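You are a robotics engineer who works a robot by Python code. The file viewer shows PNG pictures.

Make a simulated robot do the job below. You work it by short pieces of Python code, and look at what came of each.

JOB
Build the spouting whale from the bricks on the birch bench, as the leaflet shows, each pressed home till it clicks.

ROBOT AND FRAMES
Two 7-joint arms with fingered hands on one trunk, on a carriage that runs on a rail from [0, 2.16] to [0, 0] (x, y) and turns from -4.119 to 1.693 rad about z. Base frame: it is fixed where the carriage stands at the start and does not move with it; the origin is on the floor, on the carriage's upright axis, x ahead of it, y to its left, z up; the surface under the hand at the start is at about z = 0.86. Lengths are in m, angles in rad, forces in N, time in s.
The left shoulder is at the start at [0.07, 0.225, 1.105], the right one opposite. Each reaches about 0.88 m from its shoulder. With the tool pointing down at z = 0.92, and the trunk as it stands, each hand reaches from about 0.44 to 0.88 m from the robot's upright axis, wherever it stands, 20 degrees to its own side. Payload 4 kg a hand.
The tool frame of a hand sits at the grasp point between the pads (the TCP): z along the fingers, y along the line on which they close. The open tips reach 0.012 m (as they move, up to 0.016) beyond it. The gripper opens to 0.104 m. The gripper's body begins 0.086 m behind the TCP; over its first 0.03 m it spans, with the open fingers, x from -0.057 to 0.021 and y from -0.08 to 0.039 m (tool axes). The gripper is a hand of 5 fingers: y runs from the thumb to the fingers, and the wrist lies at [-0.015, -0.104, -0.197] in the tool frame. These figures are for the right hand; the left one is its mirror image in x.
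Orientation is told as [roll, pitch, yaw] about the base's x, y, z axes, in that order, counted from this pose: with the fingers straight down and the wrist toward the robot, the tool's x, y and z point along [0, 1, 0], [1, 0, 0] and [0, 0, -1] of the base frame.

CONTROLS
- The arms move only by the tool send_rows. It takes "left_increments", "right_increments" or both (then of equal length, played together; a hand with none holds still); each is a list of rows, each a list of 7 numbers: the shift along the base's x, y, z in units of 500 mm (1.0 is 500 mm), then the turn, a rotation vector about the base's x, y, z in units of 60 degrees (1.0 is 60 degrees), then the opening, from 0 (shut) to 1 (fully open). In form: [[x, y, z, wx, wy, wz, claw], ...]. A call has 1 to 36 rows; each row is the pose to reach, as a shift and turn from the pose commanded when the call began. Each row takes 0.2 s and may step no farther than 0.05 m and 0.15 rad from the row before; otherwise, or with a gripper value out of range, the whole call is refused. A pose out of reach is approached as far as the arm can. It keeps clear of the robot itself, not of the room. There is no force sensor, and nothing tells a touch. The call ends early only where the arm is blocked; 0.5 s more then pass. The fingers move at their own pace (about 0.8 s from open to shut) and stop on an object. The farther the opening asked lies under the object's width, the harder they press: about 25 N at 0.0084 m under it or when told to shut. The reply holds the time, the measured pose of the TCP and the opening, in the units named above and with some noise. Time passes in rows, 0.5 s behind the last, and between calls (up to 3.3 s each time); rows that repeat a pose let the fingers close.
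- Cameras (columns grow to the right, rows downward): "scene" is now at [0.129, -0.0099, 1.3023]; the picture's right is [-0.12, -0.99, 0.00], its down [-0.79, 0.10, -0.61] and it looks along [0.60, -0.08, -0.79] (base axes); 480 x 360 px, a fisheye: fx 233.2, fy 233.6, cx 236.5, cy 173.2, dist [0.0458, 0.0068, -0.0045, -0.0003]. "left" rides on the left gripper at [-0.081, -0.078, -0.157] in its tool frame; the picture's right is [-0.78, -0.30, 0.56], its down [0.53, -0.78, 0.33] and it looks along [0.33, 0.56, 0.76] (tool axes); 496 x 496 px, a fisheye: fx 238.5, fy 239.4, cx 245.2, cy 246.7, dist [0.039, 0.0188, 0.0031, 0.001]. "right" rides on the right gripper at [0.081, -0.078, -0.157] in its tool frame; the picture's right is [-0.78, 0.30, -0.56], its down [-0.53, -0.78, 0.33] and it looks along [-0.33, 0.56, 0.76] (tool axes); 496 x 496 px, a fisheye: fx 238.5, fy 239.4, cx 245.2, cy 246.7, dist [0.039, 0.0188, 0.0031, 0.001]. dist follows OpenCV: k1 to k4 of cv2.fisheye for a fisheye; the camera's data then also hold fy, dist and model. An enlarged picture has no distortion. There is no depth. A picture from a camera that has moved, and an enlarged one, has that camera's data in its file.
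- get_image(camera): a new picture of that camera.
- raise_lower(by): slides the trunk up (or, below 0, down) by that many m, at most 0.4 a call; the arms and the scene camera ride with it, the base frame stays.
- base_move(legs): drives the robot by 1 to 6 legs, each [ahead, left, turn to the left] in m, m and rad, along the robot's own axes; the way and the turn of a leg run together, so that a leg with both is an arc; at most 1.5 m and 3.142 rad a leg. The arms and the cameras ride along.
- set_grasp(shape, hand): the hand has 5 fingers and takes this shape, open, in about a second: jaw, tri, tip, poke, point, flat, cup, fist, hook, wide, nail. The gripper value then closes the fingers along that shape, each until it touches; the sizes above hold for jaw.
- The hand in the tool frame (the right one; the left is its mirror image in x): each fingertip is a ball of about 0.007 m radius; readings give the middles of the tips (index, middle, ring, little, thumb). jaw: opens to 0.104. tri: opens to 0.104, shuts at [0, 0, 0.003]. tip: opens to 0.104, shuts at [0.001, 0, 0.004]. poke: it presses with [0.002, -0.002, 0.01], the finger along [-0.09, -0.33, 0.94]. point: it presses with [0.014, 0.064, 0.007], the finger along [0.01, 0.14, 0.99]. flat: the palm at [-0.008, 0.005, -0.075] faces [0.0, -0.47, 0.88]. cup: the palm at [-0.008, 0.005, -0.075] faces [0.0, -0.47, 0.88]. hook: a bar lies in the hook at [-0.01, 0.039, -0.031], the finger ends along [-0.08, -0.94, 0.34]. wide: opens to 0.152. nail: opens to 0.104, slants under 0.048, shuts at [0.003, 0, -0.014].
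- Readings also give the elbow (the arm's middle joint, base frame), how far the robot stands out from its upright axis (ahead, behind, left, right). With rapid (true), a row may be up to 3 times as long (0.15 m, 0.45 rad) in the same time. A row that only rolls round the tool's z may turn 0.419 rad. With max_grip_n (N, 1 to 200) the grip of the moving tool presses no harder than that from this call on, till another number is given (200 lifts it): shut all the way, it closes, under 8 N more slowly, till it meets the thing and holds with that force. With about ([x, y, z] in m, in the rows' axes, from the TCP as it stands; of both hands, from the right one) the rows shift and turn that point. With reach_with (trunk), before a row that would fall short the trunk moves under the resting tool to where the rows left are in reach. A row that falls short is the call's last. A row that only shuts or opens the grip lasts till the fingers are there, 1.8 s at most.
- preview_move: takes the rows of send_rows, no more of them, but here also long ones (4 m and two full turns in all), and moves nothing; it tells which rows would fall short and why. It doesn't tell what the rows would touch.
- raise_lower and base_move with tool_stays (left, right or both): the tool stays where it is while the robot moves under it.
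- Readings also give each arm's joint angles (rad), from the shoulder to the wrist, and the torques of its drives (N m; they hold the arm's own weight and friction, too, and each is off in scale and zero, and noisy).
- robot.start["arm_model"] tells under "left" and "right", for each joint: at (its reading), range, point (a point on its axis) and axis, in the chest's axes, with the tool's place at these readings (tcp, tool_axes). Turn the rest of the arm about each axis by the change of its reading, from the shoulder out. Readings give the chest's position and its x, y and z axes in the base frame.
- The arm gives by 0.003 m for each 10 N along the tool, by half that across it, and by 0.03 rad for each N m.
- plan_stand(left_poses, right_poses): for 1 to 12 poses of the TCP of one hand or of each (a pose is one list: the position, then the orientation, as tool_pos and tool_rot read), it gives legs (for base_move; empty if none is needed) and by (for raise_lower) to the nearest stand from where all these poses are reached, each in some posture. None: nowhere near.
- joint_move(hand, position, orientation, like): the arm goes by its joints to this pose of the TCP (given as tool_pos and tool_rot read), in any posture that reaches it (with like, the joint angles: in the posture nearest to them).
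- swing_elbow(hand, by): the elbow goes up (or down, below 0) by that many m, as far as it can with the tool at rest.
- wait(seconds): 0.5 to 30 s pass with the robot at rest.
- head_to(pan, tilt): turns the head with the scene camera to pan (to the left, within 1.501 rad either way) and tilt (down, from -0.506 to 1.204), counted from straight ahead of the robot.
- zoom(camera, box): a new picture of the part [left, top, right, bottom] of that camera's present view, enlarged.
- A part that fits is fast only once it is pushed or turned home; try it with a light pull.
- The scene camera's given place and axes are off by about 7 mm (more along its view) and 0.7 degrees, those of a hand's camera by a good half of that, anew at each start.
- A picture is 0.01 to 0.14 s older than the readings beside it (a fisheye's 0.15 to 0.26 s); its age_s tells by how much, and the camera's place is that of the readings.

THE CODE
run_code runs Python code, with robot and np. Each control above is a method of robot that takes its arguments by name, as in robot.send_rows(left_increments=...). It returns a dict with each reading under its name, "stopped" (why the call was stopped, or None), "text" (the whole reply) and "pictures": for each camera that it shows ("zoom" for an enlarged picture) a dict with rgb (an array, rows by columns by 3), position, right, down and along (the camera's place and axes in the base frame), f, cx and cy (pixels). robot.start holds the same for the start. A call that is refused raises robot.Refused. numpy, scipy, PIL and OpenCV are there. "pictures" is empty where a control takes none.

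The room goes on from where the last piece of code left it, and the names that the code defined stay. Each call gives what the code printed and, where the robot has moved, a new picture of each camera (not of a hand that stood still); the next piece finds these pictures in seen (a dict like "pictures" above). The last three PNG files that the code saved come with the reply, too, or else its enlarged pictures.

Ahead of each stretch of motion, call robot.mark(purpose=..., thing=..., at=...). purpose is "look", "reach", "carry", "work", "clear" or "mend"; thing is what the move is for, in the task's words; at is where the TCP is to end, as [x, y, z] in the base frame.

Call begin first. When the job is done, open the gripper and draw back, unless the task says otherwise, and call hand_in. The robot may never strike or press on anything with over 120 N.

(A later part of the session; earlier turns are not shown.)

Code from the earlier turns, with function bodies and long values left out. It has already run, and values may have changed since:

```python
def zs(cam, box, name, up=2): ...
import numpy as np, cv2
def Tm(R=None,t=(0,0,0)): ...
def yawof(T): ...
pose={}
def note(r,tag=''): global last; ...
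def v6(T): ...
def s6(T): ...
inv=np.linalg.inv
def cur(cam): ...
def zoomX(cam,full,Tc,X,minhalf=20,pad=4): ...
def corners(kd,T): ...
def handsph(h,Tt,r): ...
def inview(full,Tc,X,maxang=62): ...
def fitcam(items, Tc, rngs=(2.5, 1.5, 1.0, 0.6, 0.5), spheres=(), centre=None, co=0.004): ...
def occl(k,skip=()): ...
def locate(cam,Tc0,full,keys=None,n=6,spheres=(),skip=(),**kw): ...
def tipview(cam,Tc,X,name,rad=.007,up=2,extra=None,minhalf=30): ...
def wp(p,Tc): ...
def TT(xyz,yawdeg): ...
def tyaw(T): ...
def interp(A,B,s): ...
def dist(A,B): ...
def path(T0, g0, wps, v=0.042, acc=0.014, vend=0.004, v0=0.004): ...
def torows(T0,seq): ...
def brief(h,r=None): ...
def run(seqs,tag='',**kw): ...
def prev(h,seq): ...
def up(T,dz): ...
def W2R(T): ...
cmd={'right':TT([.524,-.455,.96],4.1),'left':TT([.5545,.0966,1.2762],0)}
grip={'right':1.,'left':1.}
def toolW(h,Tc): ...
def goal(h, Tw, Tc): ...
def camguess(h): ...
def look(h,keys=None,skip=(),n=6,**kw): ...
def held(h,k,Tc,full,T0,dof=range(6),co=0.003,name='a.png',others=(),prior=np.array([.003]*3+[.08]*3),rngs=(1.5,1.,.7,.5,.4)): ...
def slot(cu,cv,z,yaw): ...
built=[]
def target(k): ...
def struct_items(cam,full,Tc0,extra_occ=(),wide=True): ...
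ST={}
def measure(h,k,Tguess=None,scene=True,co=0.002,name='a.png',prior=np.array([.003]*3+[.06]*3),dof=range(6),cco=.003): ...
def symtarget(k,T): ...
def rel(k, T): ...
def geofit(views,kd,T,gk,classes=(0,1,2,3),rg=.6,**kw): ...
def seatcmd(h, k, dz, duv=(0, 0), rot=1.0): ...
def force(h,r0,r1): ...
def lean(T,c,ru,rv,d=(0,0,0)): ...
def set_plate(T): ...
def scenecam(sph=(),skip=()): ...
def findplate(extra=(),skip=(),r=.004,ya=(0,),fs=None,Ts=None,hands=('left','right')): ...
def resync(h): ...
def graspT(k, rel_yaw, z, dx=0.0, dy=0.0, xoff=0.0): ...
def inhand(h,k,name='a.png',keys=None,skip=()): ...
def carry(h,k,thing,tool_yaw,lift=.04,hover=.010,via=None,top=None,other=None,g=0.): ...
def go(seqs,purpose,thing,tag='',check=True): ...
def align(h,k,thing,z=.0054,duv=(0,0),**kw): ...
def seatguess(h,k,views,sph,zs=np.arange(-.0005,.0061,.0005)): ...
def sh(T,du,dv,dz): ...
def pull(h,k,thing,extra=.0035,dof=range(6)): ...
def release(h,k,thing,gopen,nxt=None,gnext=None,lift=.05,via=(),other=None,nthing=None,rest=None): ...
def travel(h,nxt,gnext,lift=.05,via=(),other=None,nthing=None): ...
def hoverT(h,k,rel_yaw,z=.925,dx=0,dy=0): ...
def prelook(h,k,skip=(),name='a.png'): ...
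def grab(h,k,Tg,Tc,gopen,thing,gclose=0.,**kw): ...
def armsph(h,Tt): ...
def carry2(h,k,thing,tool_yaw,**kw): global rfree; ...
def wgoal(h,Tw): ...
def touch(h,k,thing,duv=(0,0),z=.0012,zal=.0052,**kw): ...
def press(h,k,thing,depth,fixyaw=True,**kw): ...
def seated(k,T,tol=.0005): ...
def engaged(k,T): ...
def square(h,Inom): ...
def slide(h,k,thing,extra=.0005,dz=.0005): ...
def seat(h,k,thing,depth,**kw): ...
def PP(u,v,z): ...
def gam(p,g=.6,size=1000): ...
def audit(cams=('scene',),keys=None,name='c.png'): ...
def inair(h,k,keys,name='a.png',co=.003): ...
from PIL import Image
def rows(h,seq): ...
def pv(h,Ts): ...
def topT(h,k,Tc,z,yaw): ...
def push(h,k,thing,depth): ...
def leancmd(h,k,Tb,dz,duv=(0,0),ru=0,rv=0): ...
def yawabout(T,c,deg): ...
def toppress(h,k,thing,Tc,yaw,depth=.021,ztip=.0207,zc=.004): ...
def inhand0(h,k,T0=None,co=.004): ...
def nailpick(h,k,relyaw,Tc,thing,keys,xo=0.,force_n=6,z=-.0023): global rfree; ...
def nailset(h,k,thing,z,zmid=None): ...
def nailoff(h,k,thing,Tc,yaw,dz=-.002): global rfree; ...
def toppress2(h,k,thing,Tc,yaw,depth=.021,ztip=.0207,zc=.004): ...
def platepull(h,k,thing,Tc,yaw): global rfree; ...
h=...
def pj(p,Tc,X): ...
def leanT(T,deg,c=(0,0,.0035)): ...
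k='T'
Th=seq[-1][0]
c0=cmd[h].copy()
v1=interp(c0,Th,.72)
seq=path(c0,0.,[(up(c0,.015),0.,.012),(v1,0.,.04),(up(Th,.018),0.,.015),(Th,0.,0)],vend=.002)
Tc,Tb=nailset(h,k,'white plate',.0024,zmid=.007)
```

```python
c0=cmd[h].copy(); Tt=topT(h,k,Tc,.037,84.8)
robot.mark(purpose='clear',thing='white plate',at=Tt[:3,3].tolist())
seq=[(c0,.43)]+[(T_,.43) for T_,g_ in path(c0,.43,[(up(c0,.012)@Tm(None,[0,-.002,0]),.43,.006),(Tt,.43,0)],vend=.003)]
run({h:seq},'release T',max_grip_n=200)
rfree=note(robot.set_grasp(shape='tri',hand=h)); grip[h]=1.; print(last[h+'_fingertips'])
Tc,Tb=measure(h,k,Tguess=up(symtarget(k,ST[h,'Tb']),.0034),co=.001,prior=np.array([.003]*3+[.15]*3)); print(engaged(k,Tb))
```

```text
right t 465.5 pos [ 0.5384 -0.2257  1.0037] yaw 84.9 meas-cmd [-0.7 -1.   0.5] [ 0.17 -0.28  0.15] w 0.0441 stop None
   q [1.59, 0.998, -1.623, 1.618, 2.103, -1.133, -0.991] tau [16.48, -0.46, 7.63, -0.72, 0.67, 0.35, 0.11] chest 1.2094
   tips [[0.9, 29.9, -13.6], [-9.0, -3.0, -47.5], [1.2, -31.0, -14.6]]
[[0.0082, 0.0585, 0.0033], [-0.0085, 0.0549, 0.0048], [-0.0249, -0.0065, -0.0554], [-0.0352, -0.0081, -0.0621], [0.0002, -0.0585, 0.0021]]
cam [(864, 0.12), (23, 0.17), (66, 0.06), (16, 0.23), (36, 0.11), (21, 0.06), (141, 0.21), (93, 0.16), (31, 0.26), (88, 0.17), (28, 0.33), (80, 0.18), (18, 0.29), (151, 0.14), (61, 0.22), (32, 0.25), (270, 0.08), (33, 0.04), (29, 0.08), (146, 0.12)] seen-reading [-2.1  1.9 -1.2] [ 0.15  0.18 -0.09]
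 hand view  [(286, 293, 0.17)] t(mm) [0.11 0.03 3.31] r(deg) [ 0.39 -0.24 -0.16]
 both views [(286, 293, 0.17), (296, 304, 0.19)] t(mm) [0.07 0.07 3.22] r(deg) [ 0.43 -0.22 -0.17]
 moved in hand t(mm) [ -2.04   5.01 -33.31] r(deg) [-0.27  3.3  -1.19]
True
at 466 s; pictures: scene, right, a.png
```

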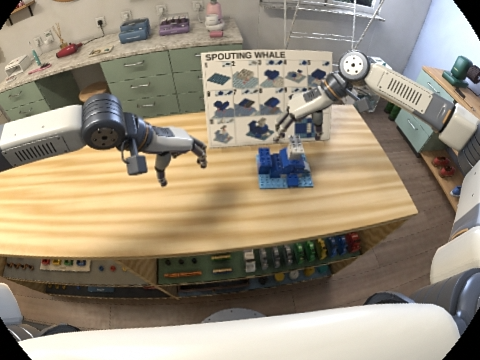

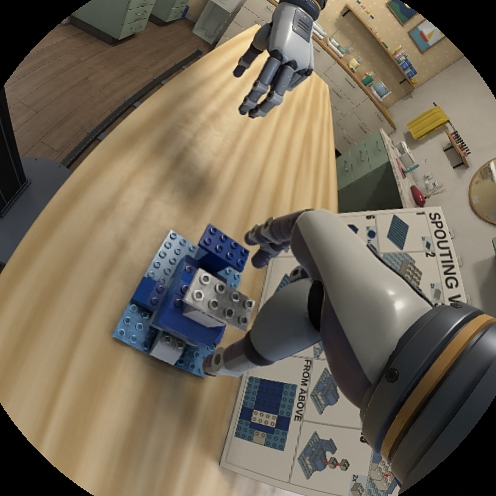

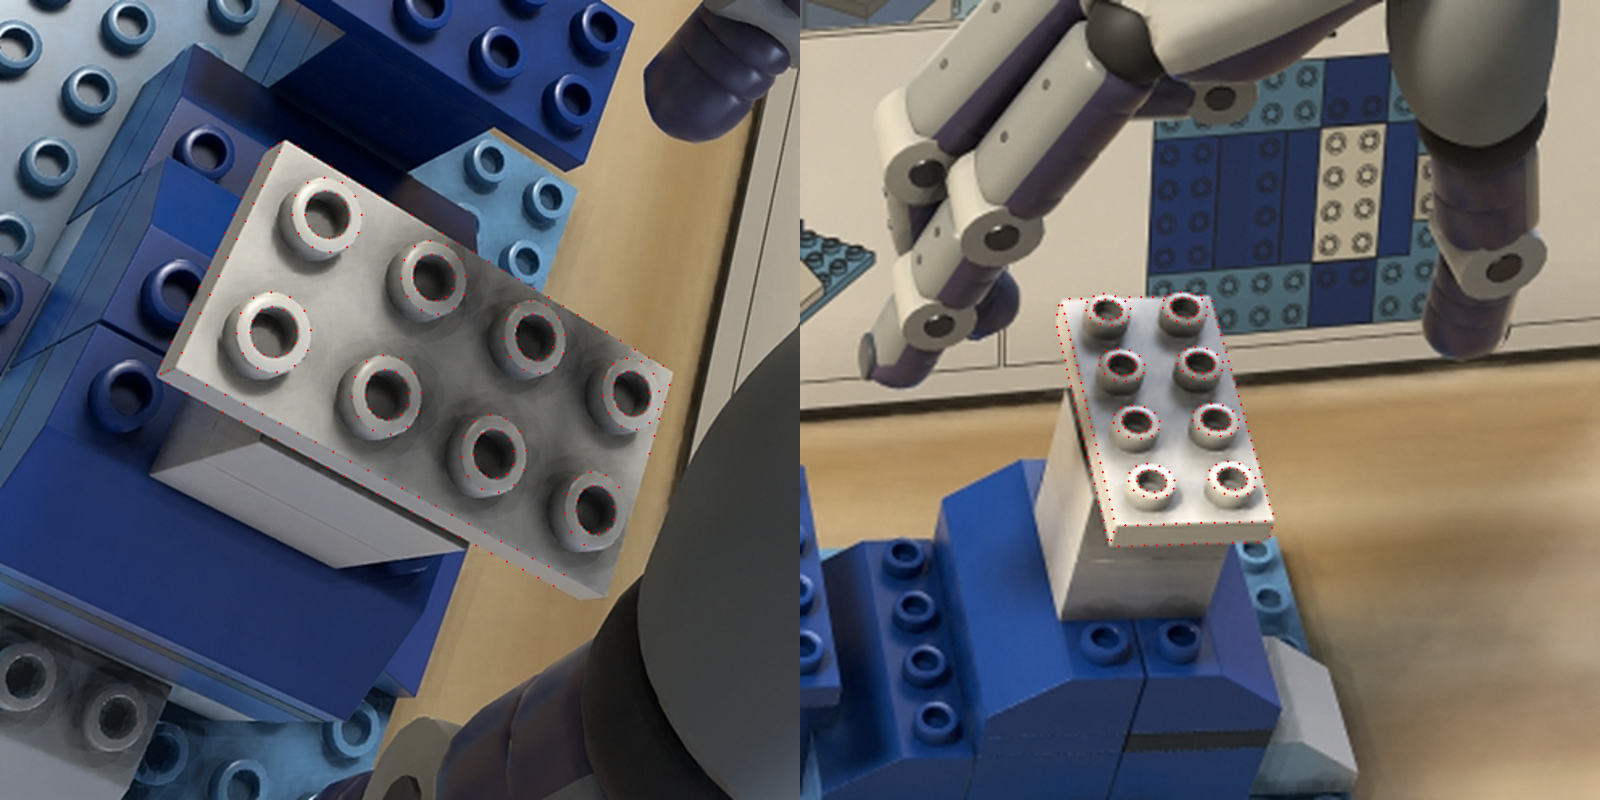

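```python
note(robot.wait(seconds=1.)); print(last[h+'_fingertips'])
rfree=last
Tc,Tb=toppress(h,k,'white plate',Tc,84.8,depth=.017); print(seated(k,Tb))
```

```text
[[0.0082, 0.0585, 0.0033], [-0.0097, 0.0589, 0.0042], [-0.0249, -0.0065, -0.0554], [-0.0352, -0.0081, -0.0621], [0.0002, -0.0588, 0.0013]]
right t 472.0 pos [ 0.5384 -0.2254  1.0038] yaw 84.9 meas-cmd [-0.7 -0.7  0.6] [ 0.17 -0.28  0.15] w 0.0001 stop None
   q [1.59, 0.997, -1.623, 1.618, 2.105, -1.133, -0.991] tau [16.38, -0.21, 7.35, -0.06, 0.59, 0.41, 0.14] chest 1.2094
   tips [[9.0, 2.7, 4.3], [-9.3, 2.8, 4.1], [-0.5, -8.1, 2.8]]
right t 474.3 pos [ 0.5406 -0.2215  0.9864] yaw 84.7 meas-cmd [ 1.3  3.5 15.3] [ 0.24 -1.01 -0.06] w 0.0001 stop None
   q [1.548, 0.99, -1.618, 1.607, 2.084, -1.1, -1.009] tau [4.38, 1.41, -2.29, -0.46, -1.87, -1.04, -0.04] chest 1.2099
   tips [[7.9, -1.7, 3.8], [-10.0, -1.4, 2.4], [-0.2, -1.7, 1.1]]
 force [ 0.6  2.2 24.4]
cam [(831, 0.13), (23, 0.14), (66, 0.08), (16, 0.07), (35, 0.12), (21, 0.08), (141, 0.19), (94, 0.17), (32, 0.26), (81, 0.16), (32, 0.37), (80, 0.19), (18, 0.32), (152, 0.16), (61, 0.21), (31, 0.23), (205, 0.08), (36, 0.05), (19, 0.1), (147, 0.12)] seen-reading [-1.9 -1.5 -0.4] [0.25 0.12 0.68]
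 hand view  [(125, 129, 0.21)] t(mm) [-0.03  0.06 -0.31] r(deg) [0.04 0.15 0.15]
 both views [(135, 139, 0.26), (149, 167, 0.25)] t(mm) [ 0.03  0.04 -0.1 ] r(deg) [0.12 0.14 0.15]
 moved in hand t(mm) [-2.54 -0.7  13.31] r(deg) [ 0.31  0.93 -0.28]
 corner heights [-0.2  -0.13 -0.07  0.01]
True
at 479 s; pictures: scene, right, a.png
```

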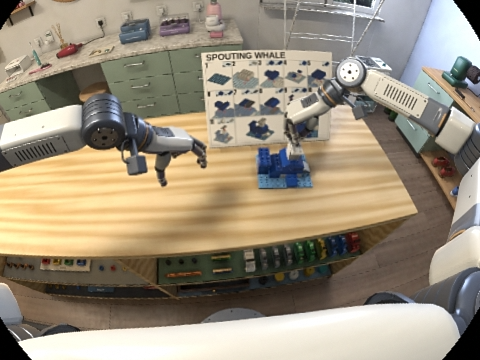

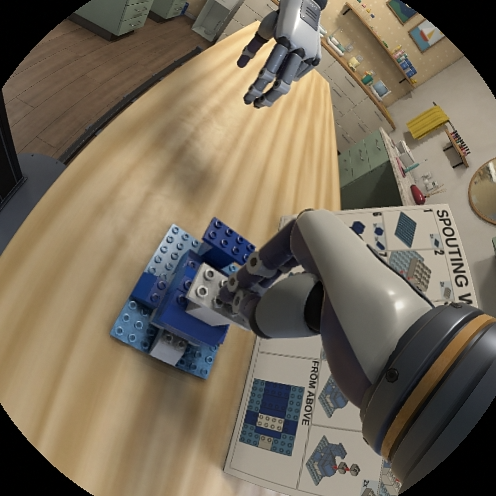

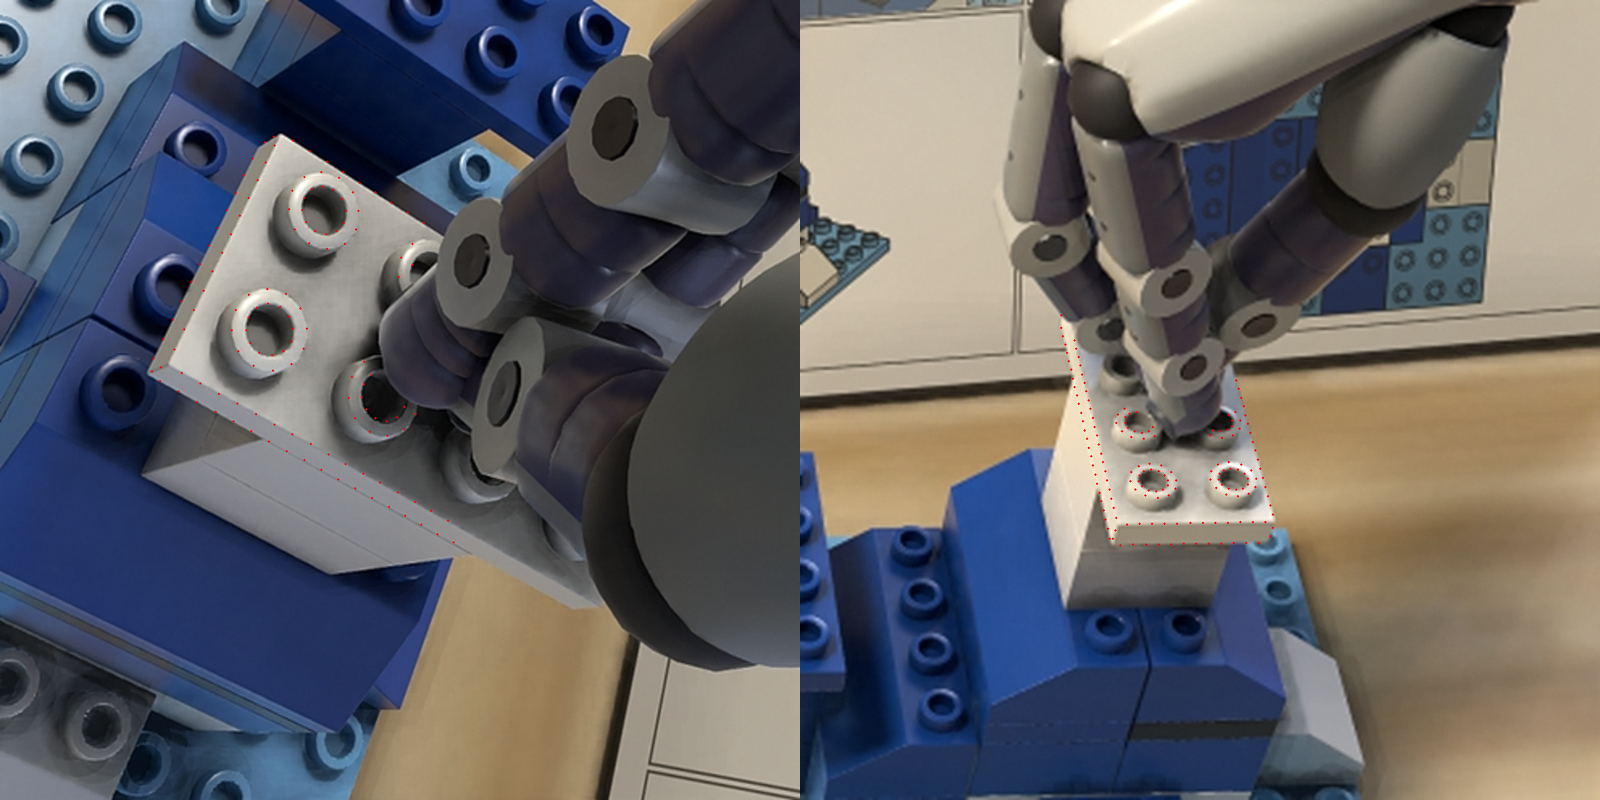

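```python
t0=target(k)[:3,3].copy(); findplate(r=.005,ya=(-1,0,1)); dlt=target(k)[:3,3]-t0; print(dlt)
ST[h,'Tb']=Tm(None,dlt)@ST[h,'Tb']
ST[h,'Tfree']=Tm(None,dlt)@ST[h,'T0']
Tc,Tb=platepull(h,k,'white plate',Tc,84.8); print(seated(k,Tb))
```

```text
plate moved t(mm) [-1.71 -0.9   0.  ] r(deg) [ 0.   0.  -0.6] [(779, 806, 0.17)] [ 0.5372 -0.206   0.858 ] -95.8
[-0.0009  0.0018  0.    ]
right t 483.4 pos [ 0.5394 -0.227   0.9924] yaw 84.8 meas-cmd [ 0.1 -2.  -0.7] [-0.25 -0.1   0.06] w 0.0456 stop None
   q [1.56, 0.991, -1.609, 1.609, 2.084, -1.134, -0.991] tau [15.75, -0.12, 7.67, -0.17, 0.56, 0.45, 0.11] chest 1.2098
   tips [[8.1, 29.4, 4.6], [-9.0, 31.4, 4.3], [0.2, -31.7, 2.4]]
0.0456
right t 486.2 pos [ 0.5385 -0.2246  0.9745] yaw 84.8 meas-cmd [ 0.1 -1.4 -0.4] [-0.13 -0.    0.06] w 0.0245 stop None
   q [1.569, 0.986, -1.663, 1.611, 2.098, -1.089, -1.012] tau [17.03, 0.31, 8.19, -0.45, 0.56, 0.55, 0.11] chest 1.2055
   tips [[8.4, 19.6, 2.9], [-10.0, 20.1, 2.9], [0.2, -20.6, 2.4]]
right t 487.1 pos [ 0.5389 -0.2243  0.9769] yaw 84.8 meas-cmd [ 0.5 -1.1 -2. ] [-0.24  0.01  0.06] w 0.0245 stop None
   q [1.574, 0.986, -1.662, 1.611, 2.096, -1.096, -1.007] tau [17.43, 0.73, 8.52, -0.14, 0.73, 0.57, 0.11] chest 1.2055
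   tips [[8.4, 19.6, 2.9], [-10.4, 18.8, 2.6], [0.2, -20.6, 2.4]]
 rose 2.4 force [-0.1  0.5 -2.8]
cam [(817, 0.14), (23, 0.1), (66, 0.06), (19, 0.11), (37, 0.09), (9, 0.27), (141, 0.19), (93, 0.15), (33, 0.24), (76, 0.27), (28, 0.3), (80, 0.2), (16, 0.3), (137, 0.16), (63, 0.2), (25, 0.3), (178, 0.09), (26, 0.03), (14, 0.13), (146, 0.11)] seen-reading [-1.8  2.7 -2.6] [1.05 0.26 0.71]
 hand view  [(216, 218, 0.21)] t(mm) [ 0.14  0.03 -0.01] r(deg) [ 0.12  0.05 -0.07]
 both views [(216, 218, 0.22), (252, 257, 0.2)] t(mm) [ 0.11  0.06 -0.07] r(deg) [ 0.16  0.03 -0.07]
 moved in hand t(mm) [ 0.83  0.37 11.73] r(deg) [-0.31 -1.23 -0.97]
 corner heights [-0.17 -0.15  0.01  0.03]
True
at 487 s; pictures: scene, right, a.png
```

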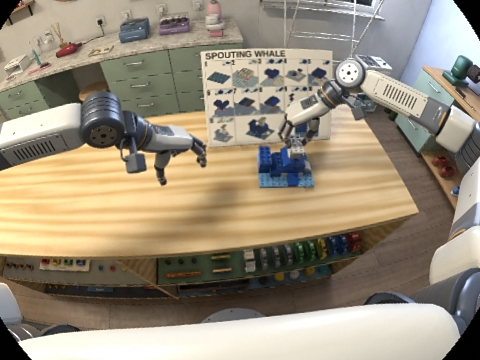

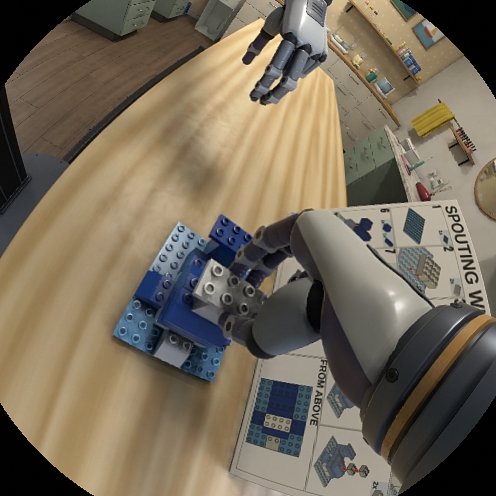

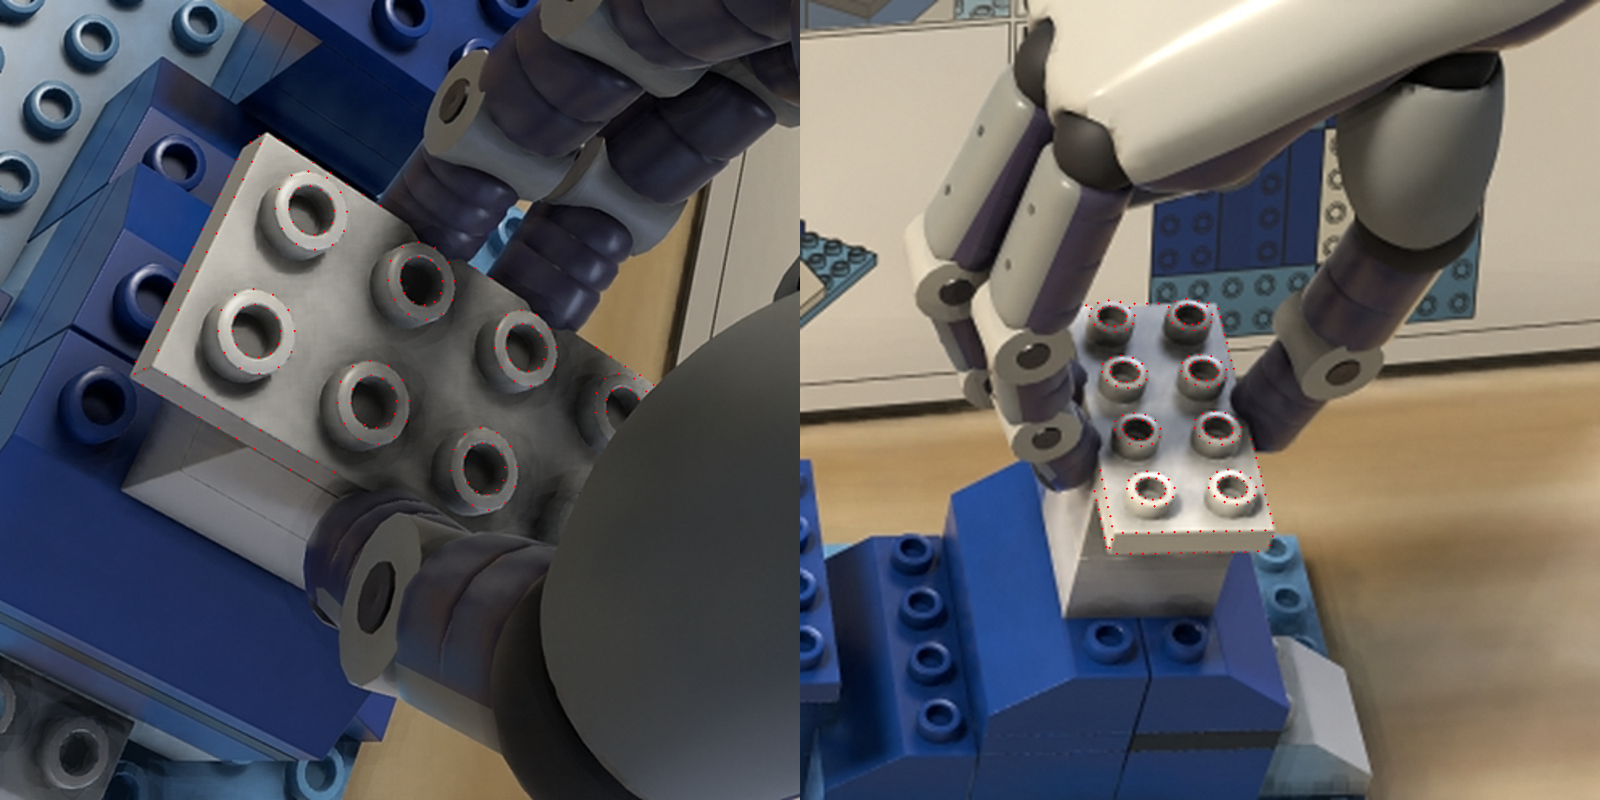

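```python
release(h,k,'white plate',.46)
park=TT([.46,-.43,1.02],45)
go({h:path(cmd[h],grip[h],[(up(cmd[h],.048),.5,.025),(park,.9,0)],vend=.002)},'clear','white plate')
note(robot.wait(seconds=.5))
findplate(r=.005,ya=(-1,0,1))
audit(('scene','right','left'))
print(len(built),built)
zs('scene',[245,105,325,195],'a.png')
```

```text
right t 488.8 pos [ 0.5395 -0.2232  0.9749] yaw 84.8 meas-cmd [1.1 0.  0. ] [-0.25 -0.1   0.06] w 0.0484 stop None
   q [1.567, 0.986, -1.662, 1.609, 2.096, -1.091, -1.012] tau [16.47, 0.46, 7.73, -0.09, 0.5, 0.44, 0.1] chest 1.2056
   tips [[9.8, 31.1, 4.2], [-8.9, 31.0, 3.8], [0.3, -31.9, 2.9]]
right t 491.4 pos [ 0.4592 -0.4304  1.02  ] yaw 45.3 meas-cmd [-0.8 -0.4  0. ] [-0.08 -0.    0.26] w 0.0941 stop None
   q [1.648, 1.599, -1.611, 1.819, 1.953, -1.075, -0.658] tau [7.84, -0.96, 7.57, -0.38, 0.45, 0.61, 0.0] chest 1.2058
   tips [[9.0, 54.3, 3.6], [-7.8, 54.0, 3.9], [-0.2, -55.1, 3.4]]
plate moved t(mm) [1.7  0.14 0.  ] r(deg) [ 0.    0.   -0.35] [(758, 784, 0.17)] [ 0.5372 -0.2077  0.858 ] -96.15
B [(26, 26, 0.26), (30, 30, 0.28), (19, 19, 0.21)] dz 0.08 tilt -0.44 -0.05
J [(57, 69, 0.29), (49, 69, 0.11)] dz 0.28 tilt 0.43 -0.30
I [(32, 33, 0.25), (25, 25, 0.13), (29, 32, 0.09)] dz -0.09 tilt -0.50 0.65
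R [(132, 145, 0.45), (139, 146, 0.23), (132, 144, 0.32)] dz 0.03 tilt 0.13 -0.22
D [(26, 26, 0.31), (83, 83, 0.15), (26, 26, 0.19)] dz 0.26 tilt -0.24 0.08
M [(45, 63, 0.3), (35, 38, 0.29), (43, 53, 0.4)] dz 0.61 tilt 0.17 -1.63
E [(180, 204, 0.31), (81, 84, 0.43), (119, 138, 0.39)] dz 0.11 tilt 0.02 0.19
C [(32, 42, 0.33), (21, 27, 0.21), (23, 41, 0.19)] dz -0.67 tilt -0.08 0.15
F [(28, 28, 0.28), (80, 80, 0.16), (28, 28, 0.19)] dz 0.13 tilt -0.03 -0.03
S [(36, 53, 1.12), (22, 26, 0.71), (31, 53, 0.1)] dz -0.11 tilt -0.15 -1.33
N [(86, 89, 0.36), (140, 169, 0.36), (59, 65, 0.25)] dz 0.18 tilt 0.23 0.19
A [(141, 152, 0.42), (76, 80, 0.33), (140, 165, 0.33)] dz 0.19 tilt 0.18 0.34
H [(18, 27, 0.3), (18, 20, 0.34), (15, 45, 0.13)] dz -0.44 tilt 0.00 0.26
L [(290, 304, 0.24), (236, 263, 0.17), (265, 291, 0.2)] dz -0.02 tilt -0.03 -0.01
G [(46, 50, 0.21), (55, 55, 0.11), (57, 58, 0.16)] dz -0.00 tilt -0.11 0.17
K [(28, 50, 0.5), (39, 45, 0.23), (41, 51, 0.19)] dz -0.14 tilt -0.09 0.31
Q [(57, 64, 0.22), (143, 147, 0.23)] dz 0.18 tilt 0.06 0.25
T [(284, 304, 0.13), (292, 292, 0.12), (289, 289, 0.26)] dz -0.01 tilt 0.03 -0.01
20 ['P', 'B', 'J', 'I', 'O', 'R', 'D', 'M', 'E', 'C', 'F', 'S', 'N', 'A', 'H', 'L', 'G', 'K', 'Q', 'T']
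5.02 times; it has an f, cx and cy of its own
at 492 s; pictures: scene, right, a.png
```

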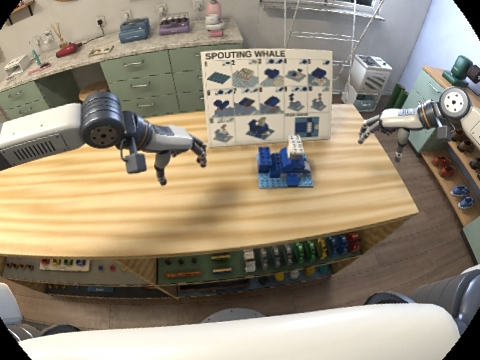

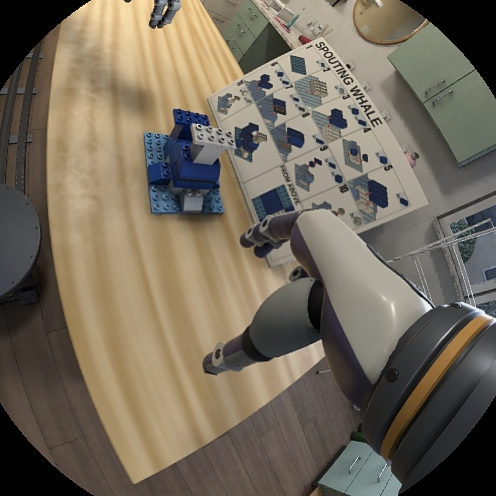

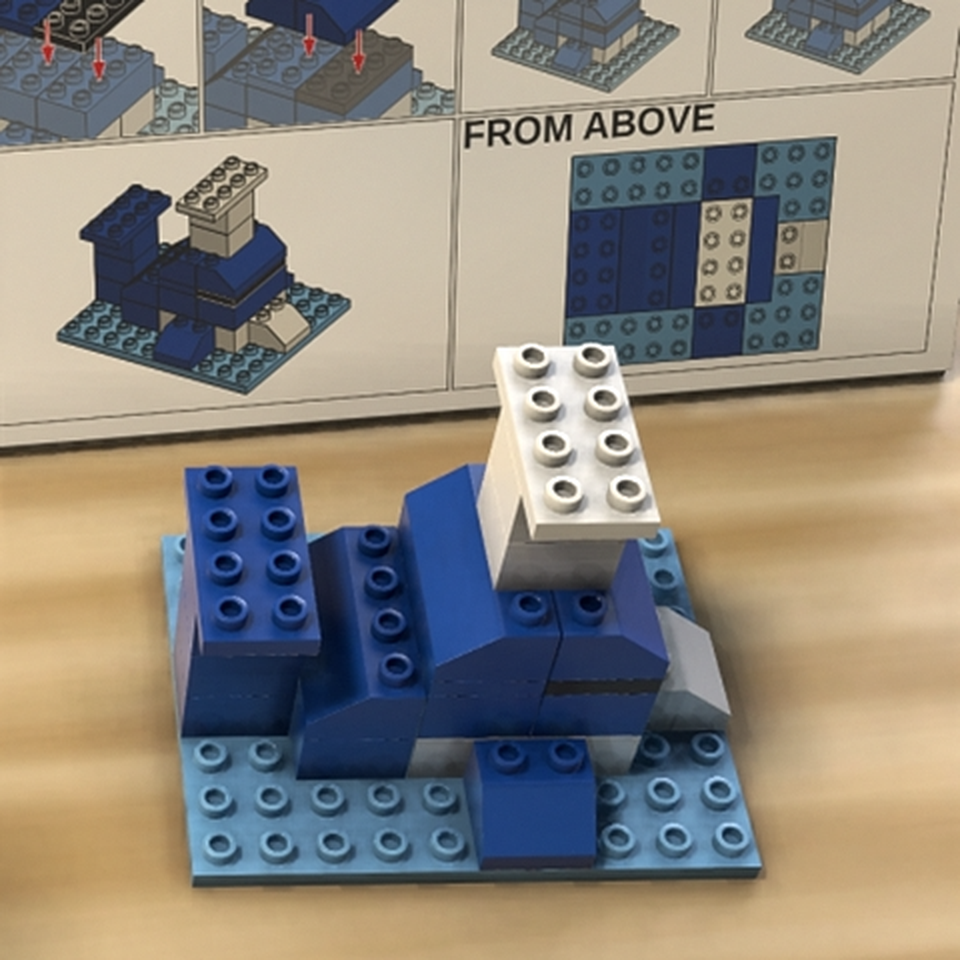

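```python
z=robot.zoom(camera='right',box=[130,98,250,228]); Image.fromarray(z['pictures']['zoom']['rgb']).resize((900,900)).save('a.png')
z=robot.zoom(camera='left',box=[205,85,320,205]); Image.fromarray(z['pictures']['zoom']['rgb']).resize((900,900)).save('b.png')
print(pose['PL'][:3,3], last['left_gripper_width'], last['right_gripper_width'])
```

```text
[ 0.5372 -0.2077  0.858 ] 0.0812 0.0941
at 492 s; pictures: a.png, b.png
```

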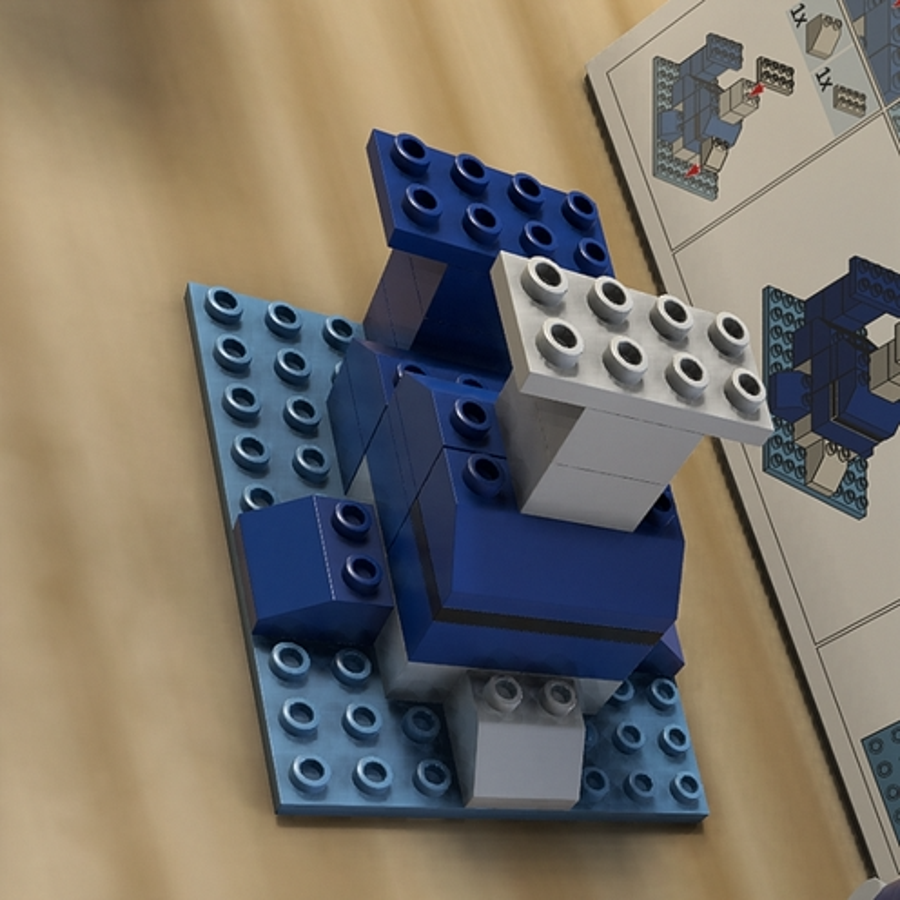

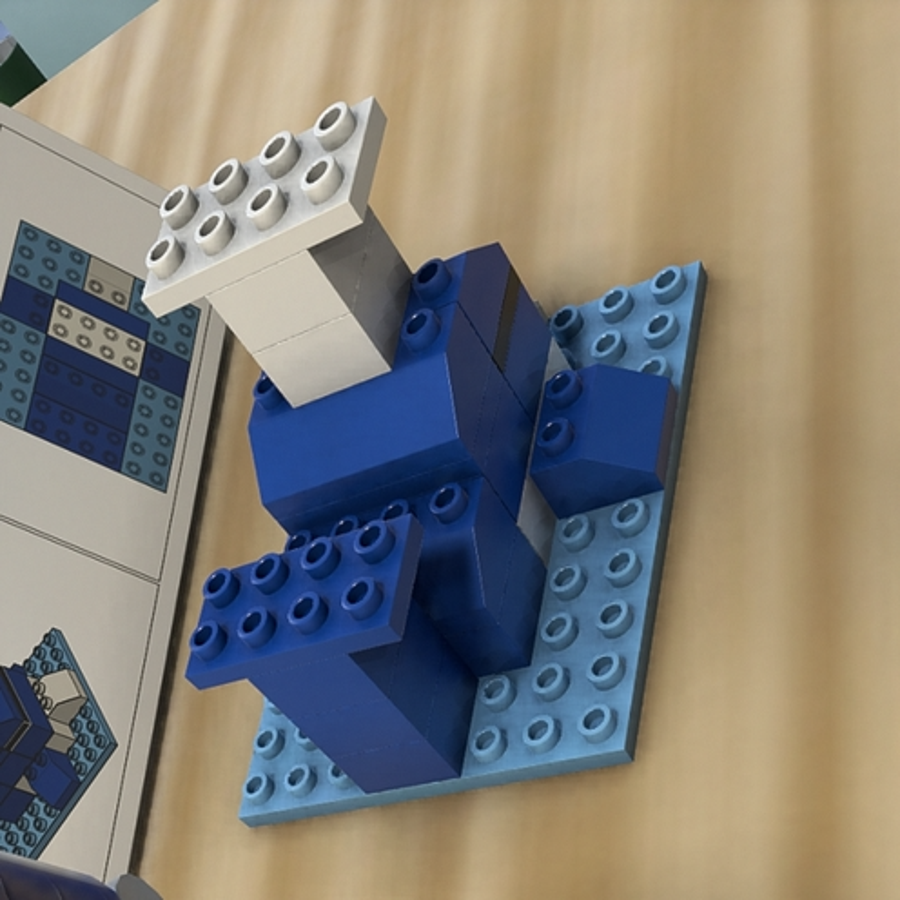

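Request:
hand_in()

```text
Handed in.
```

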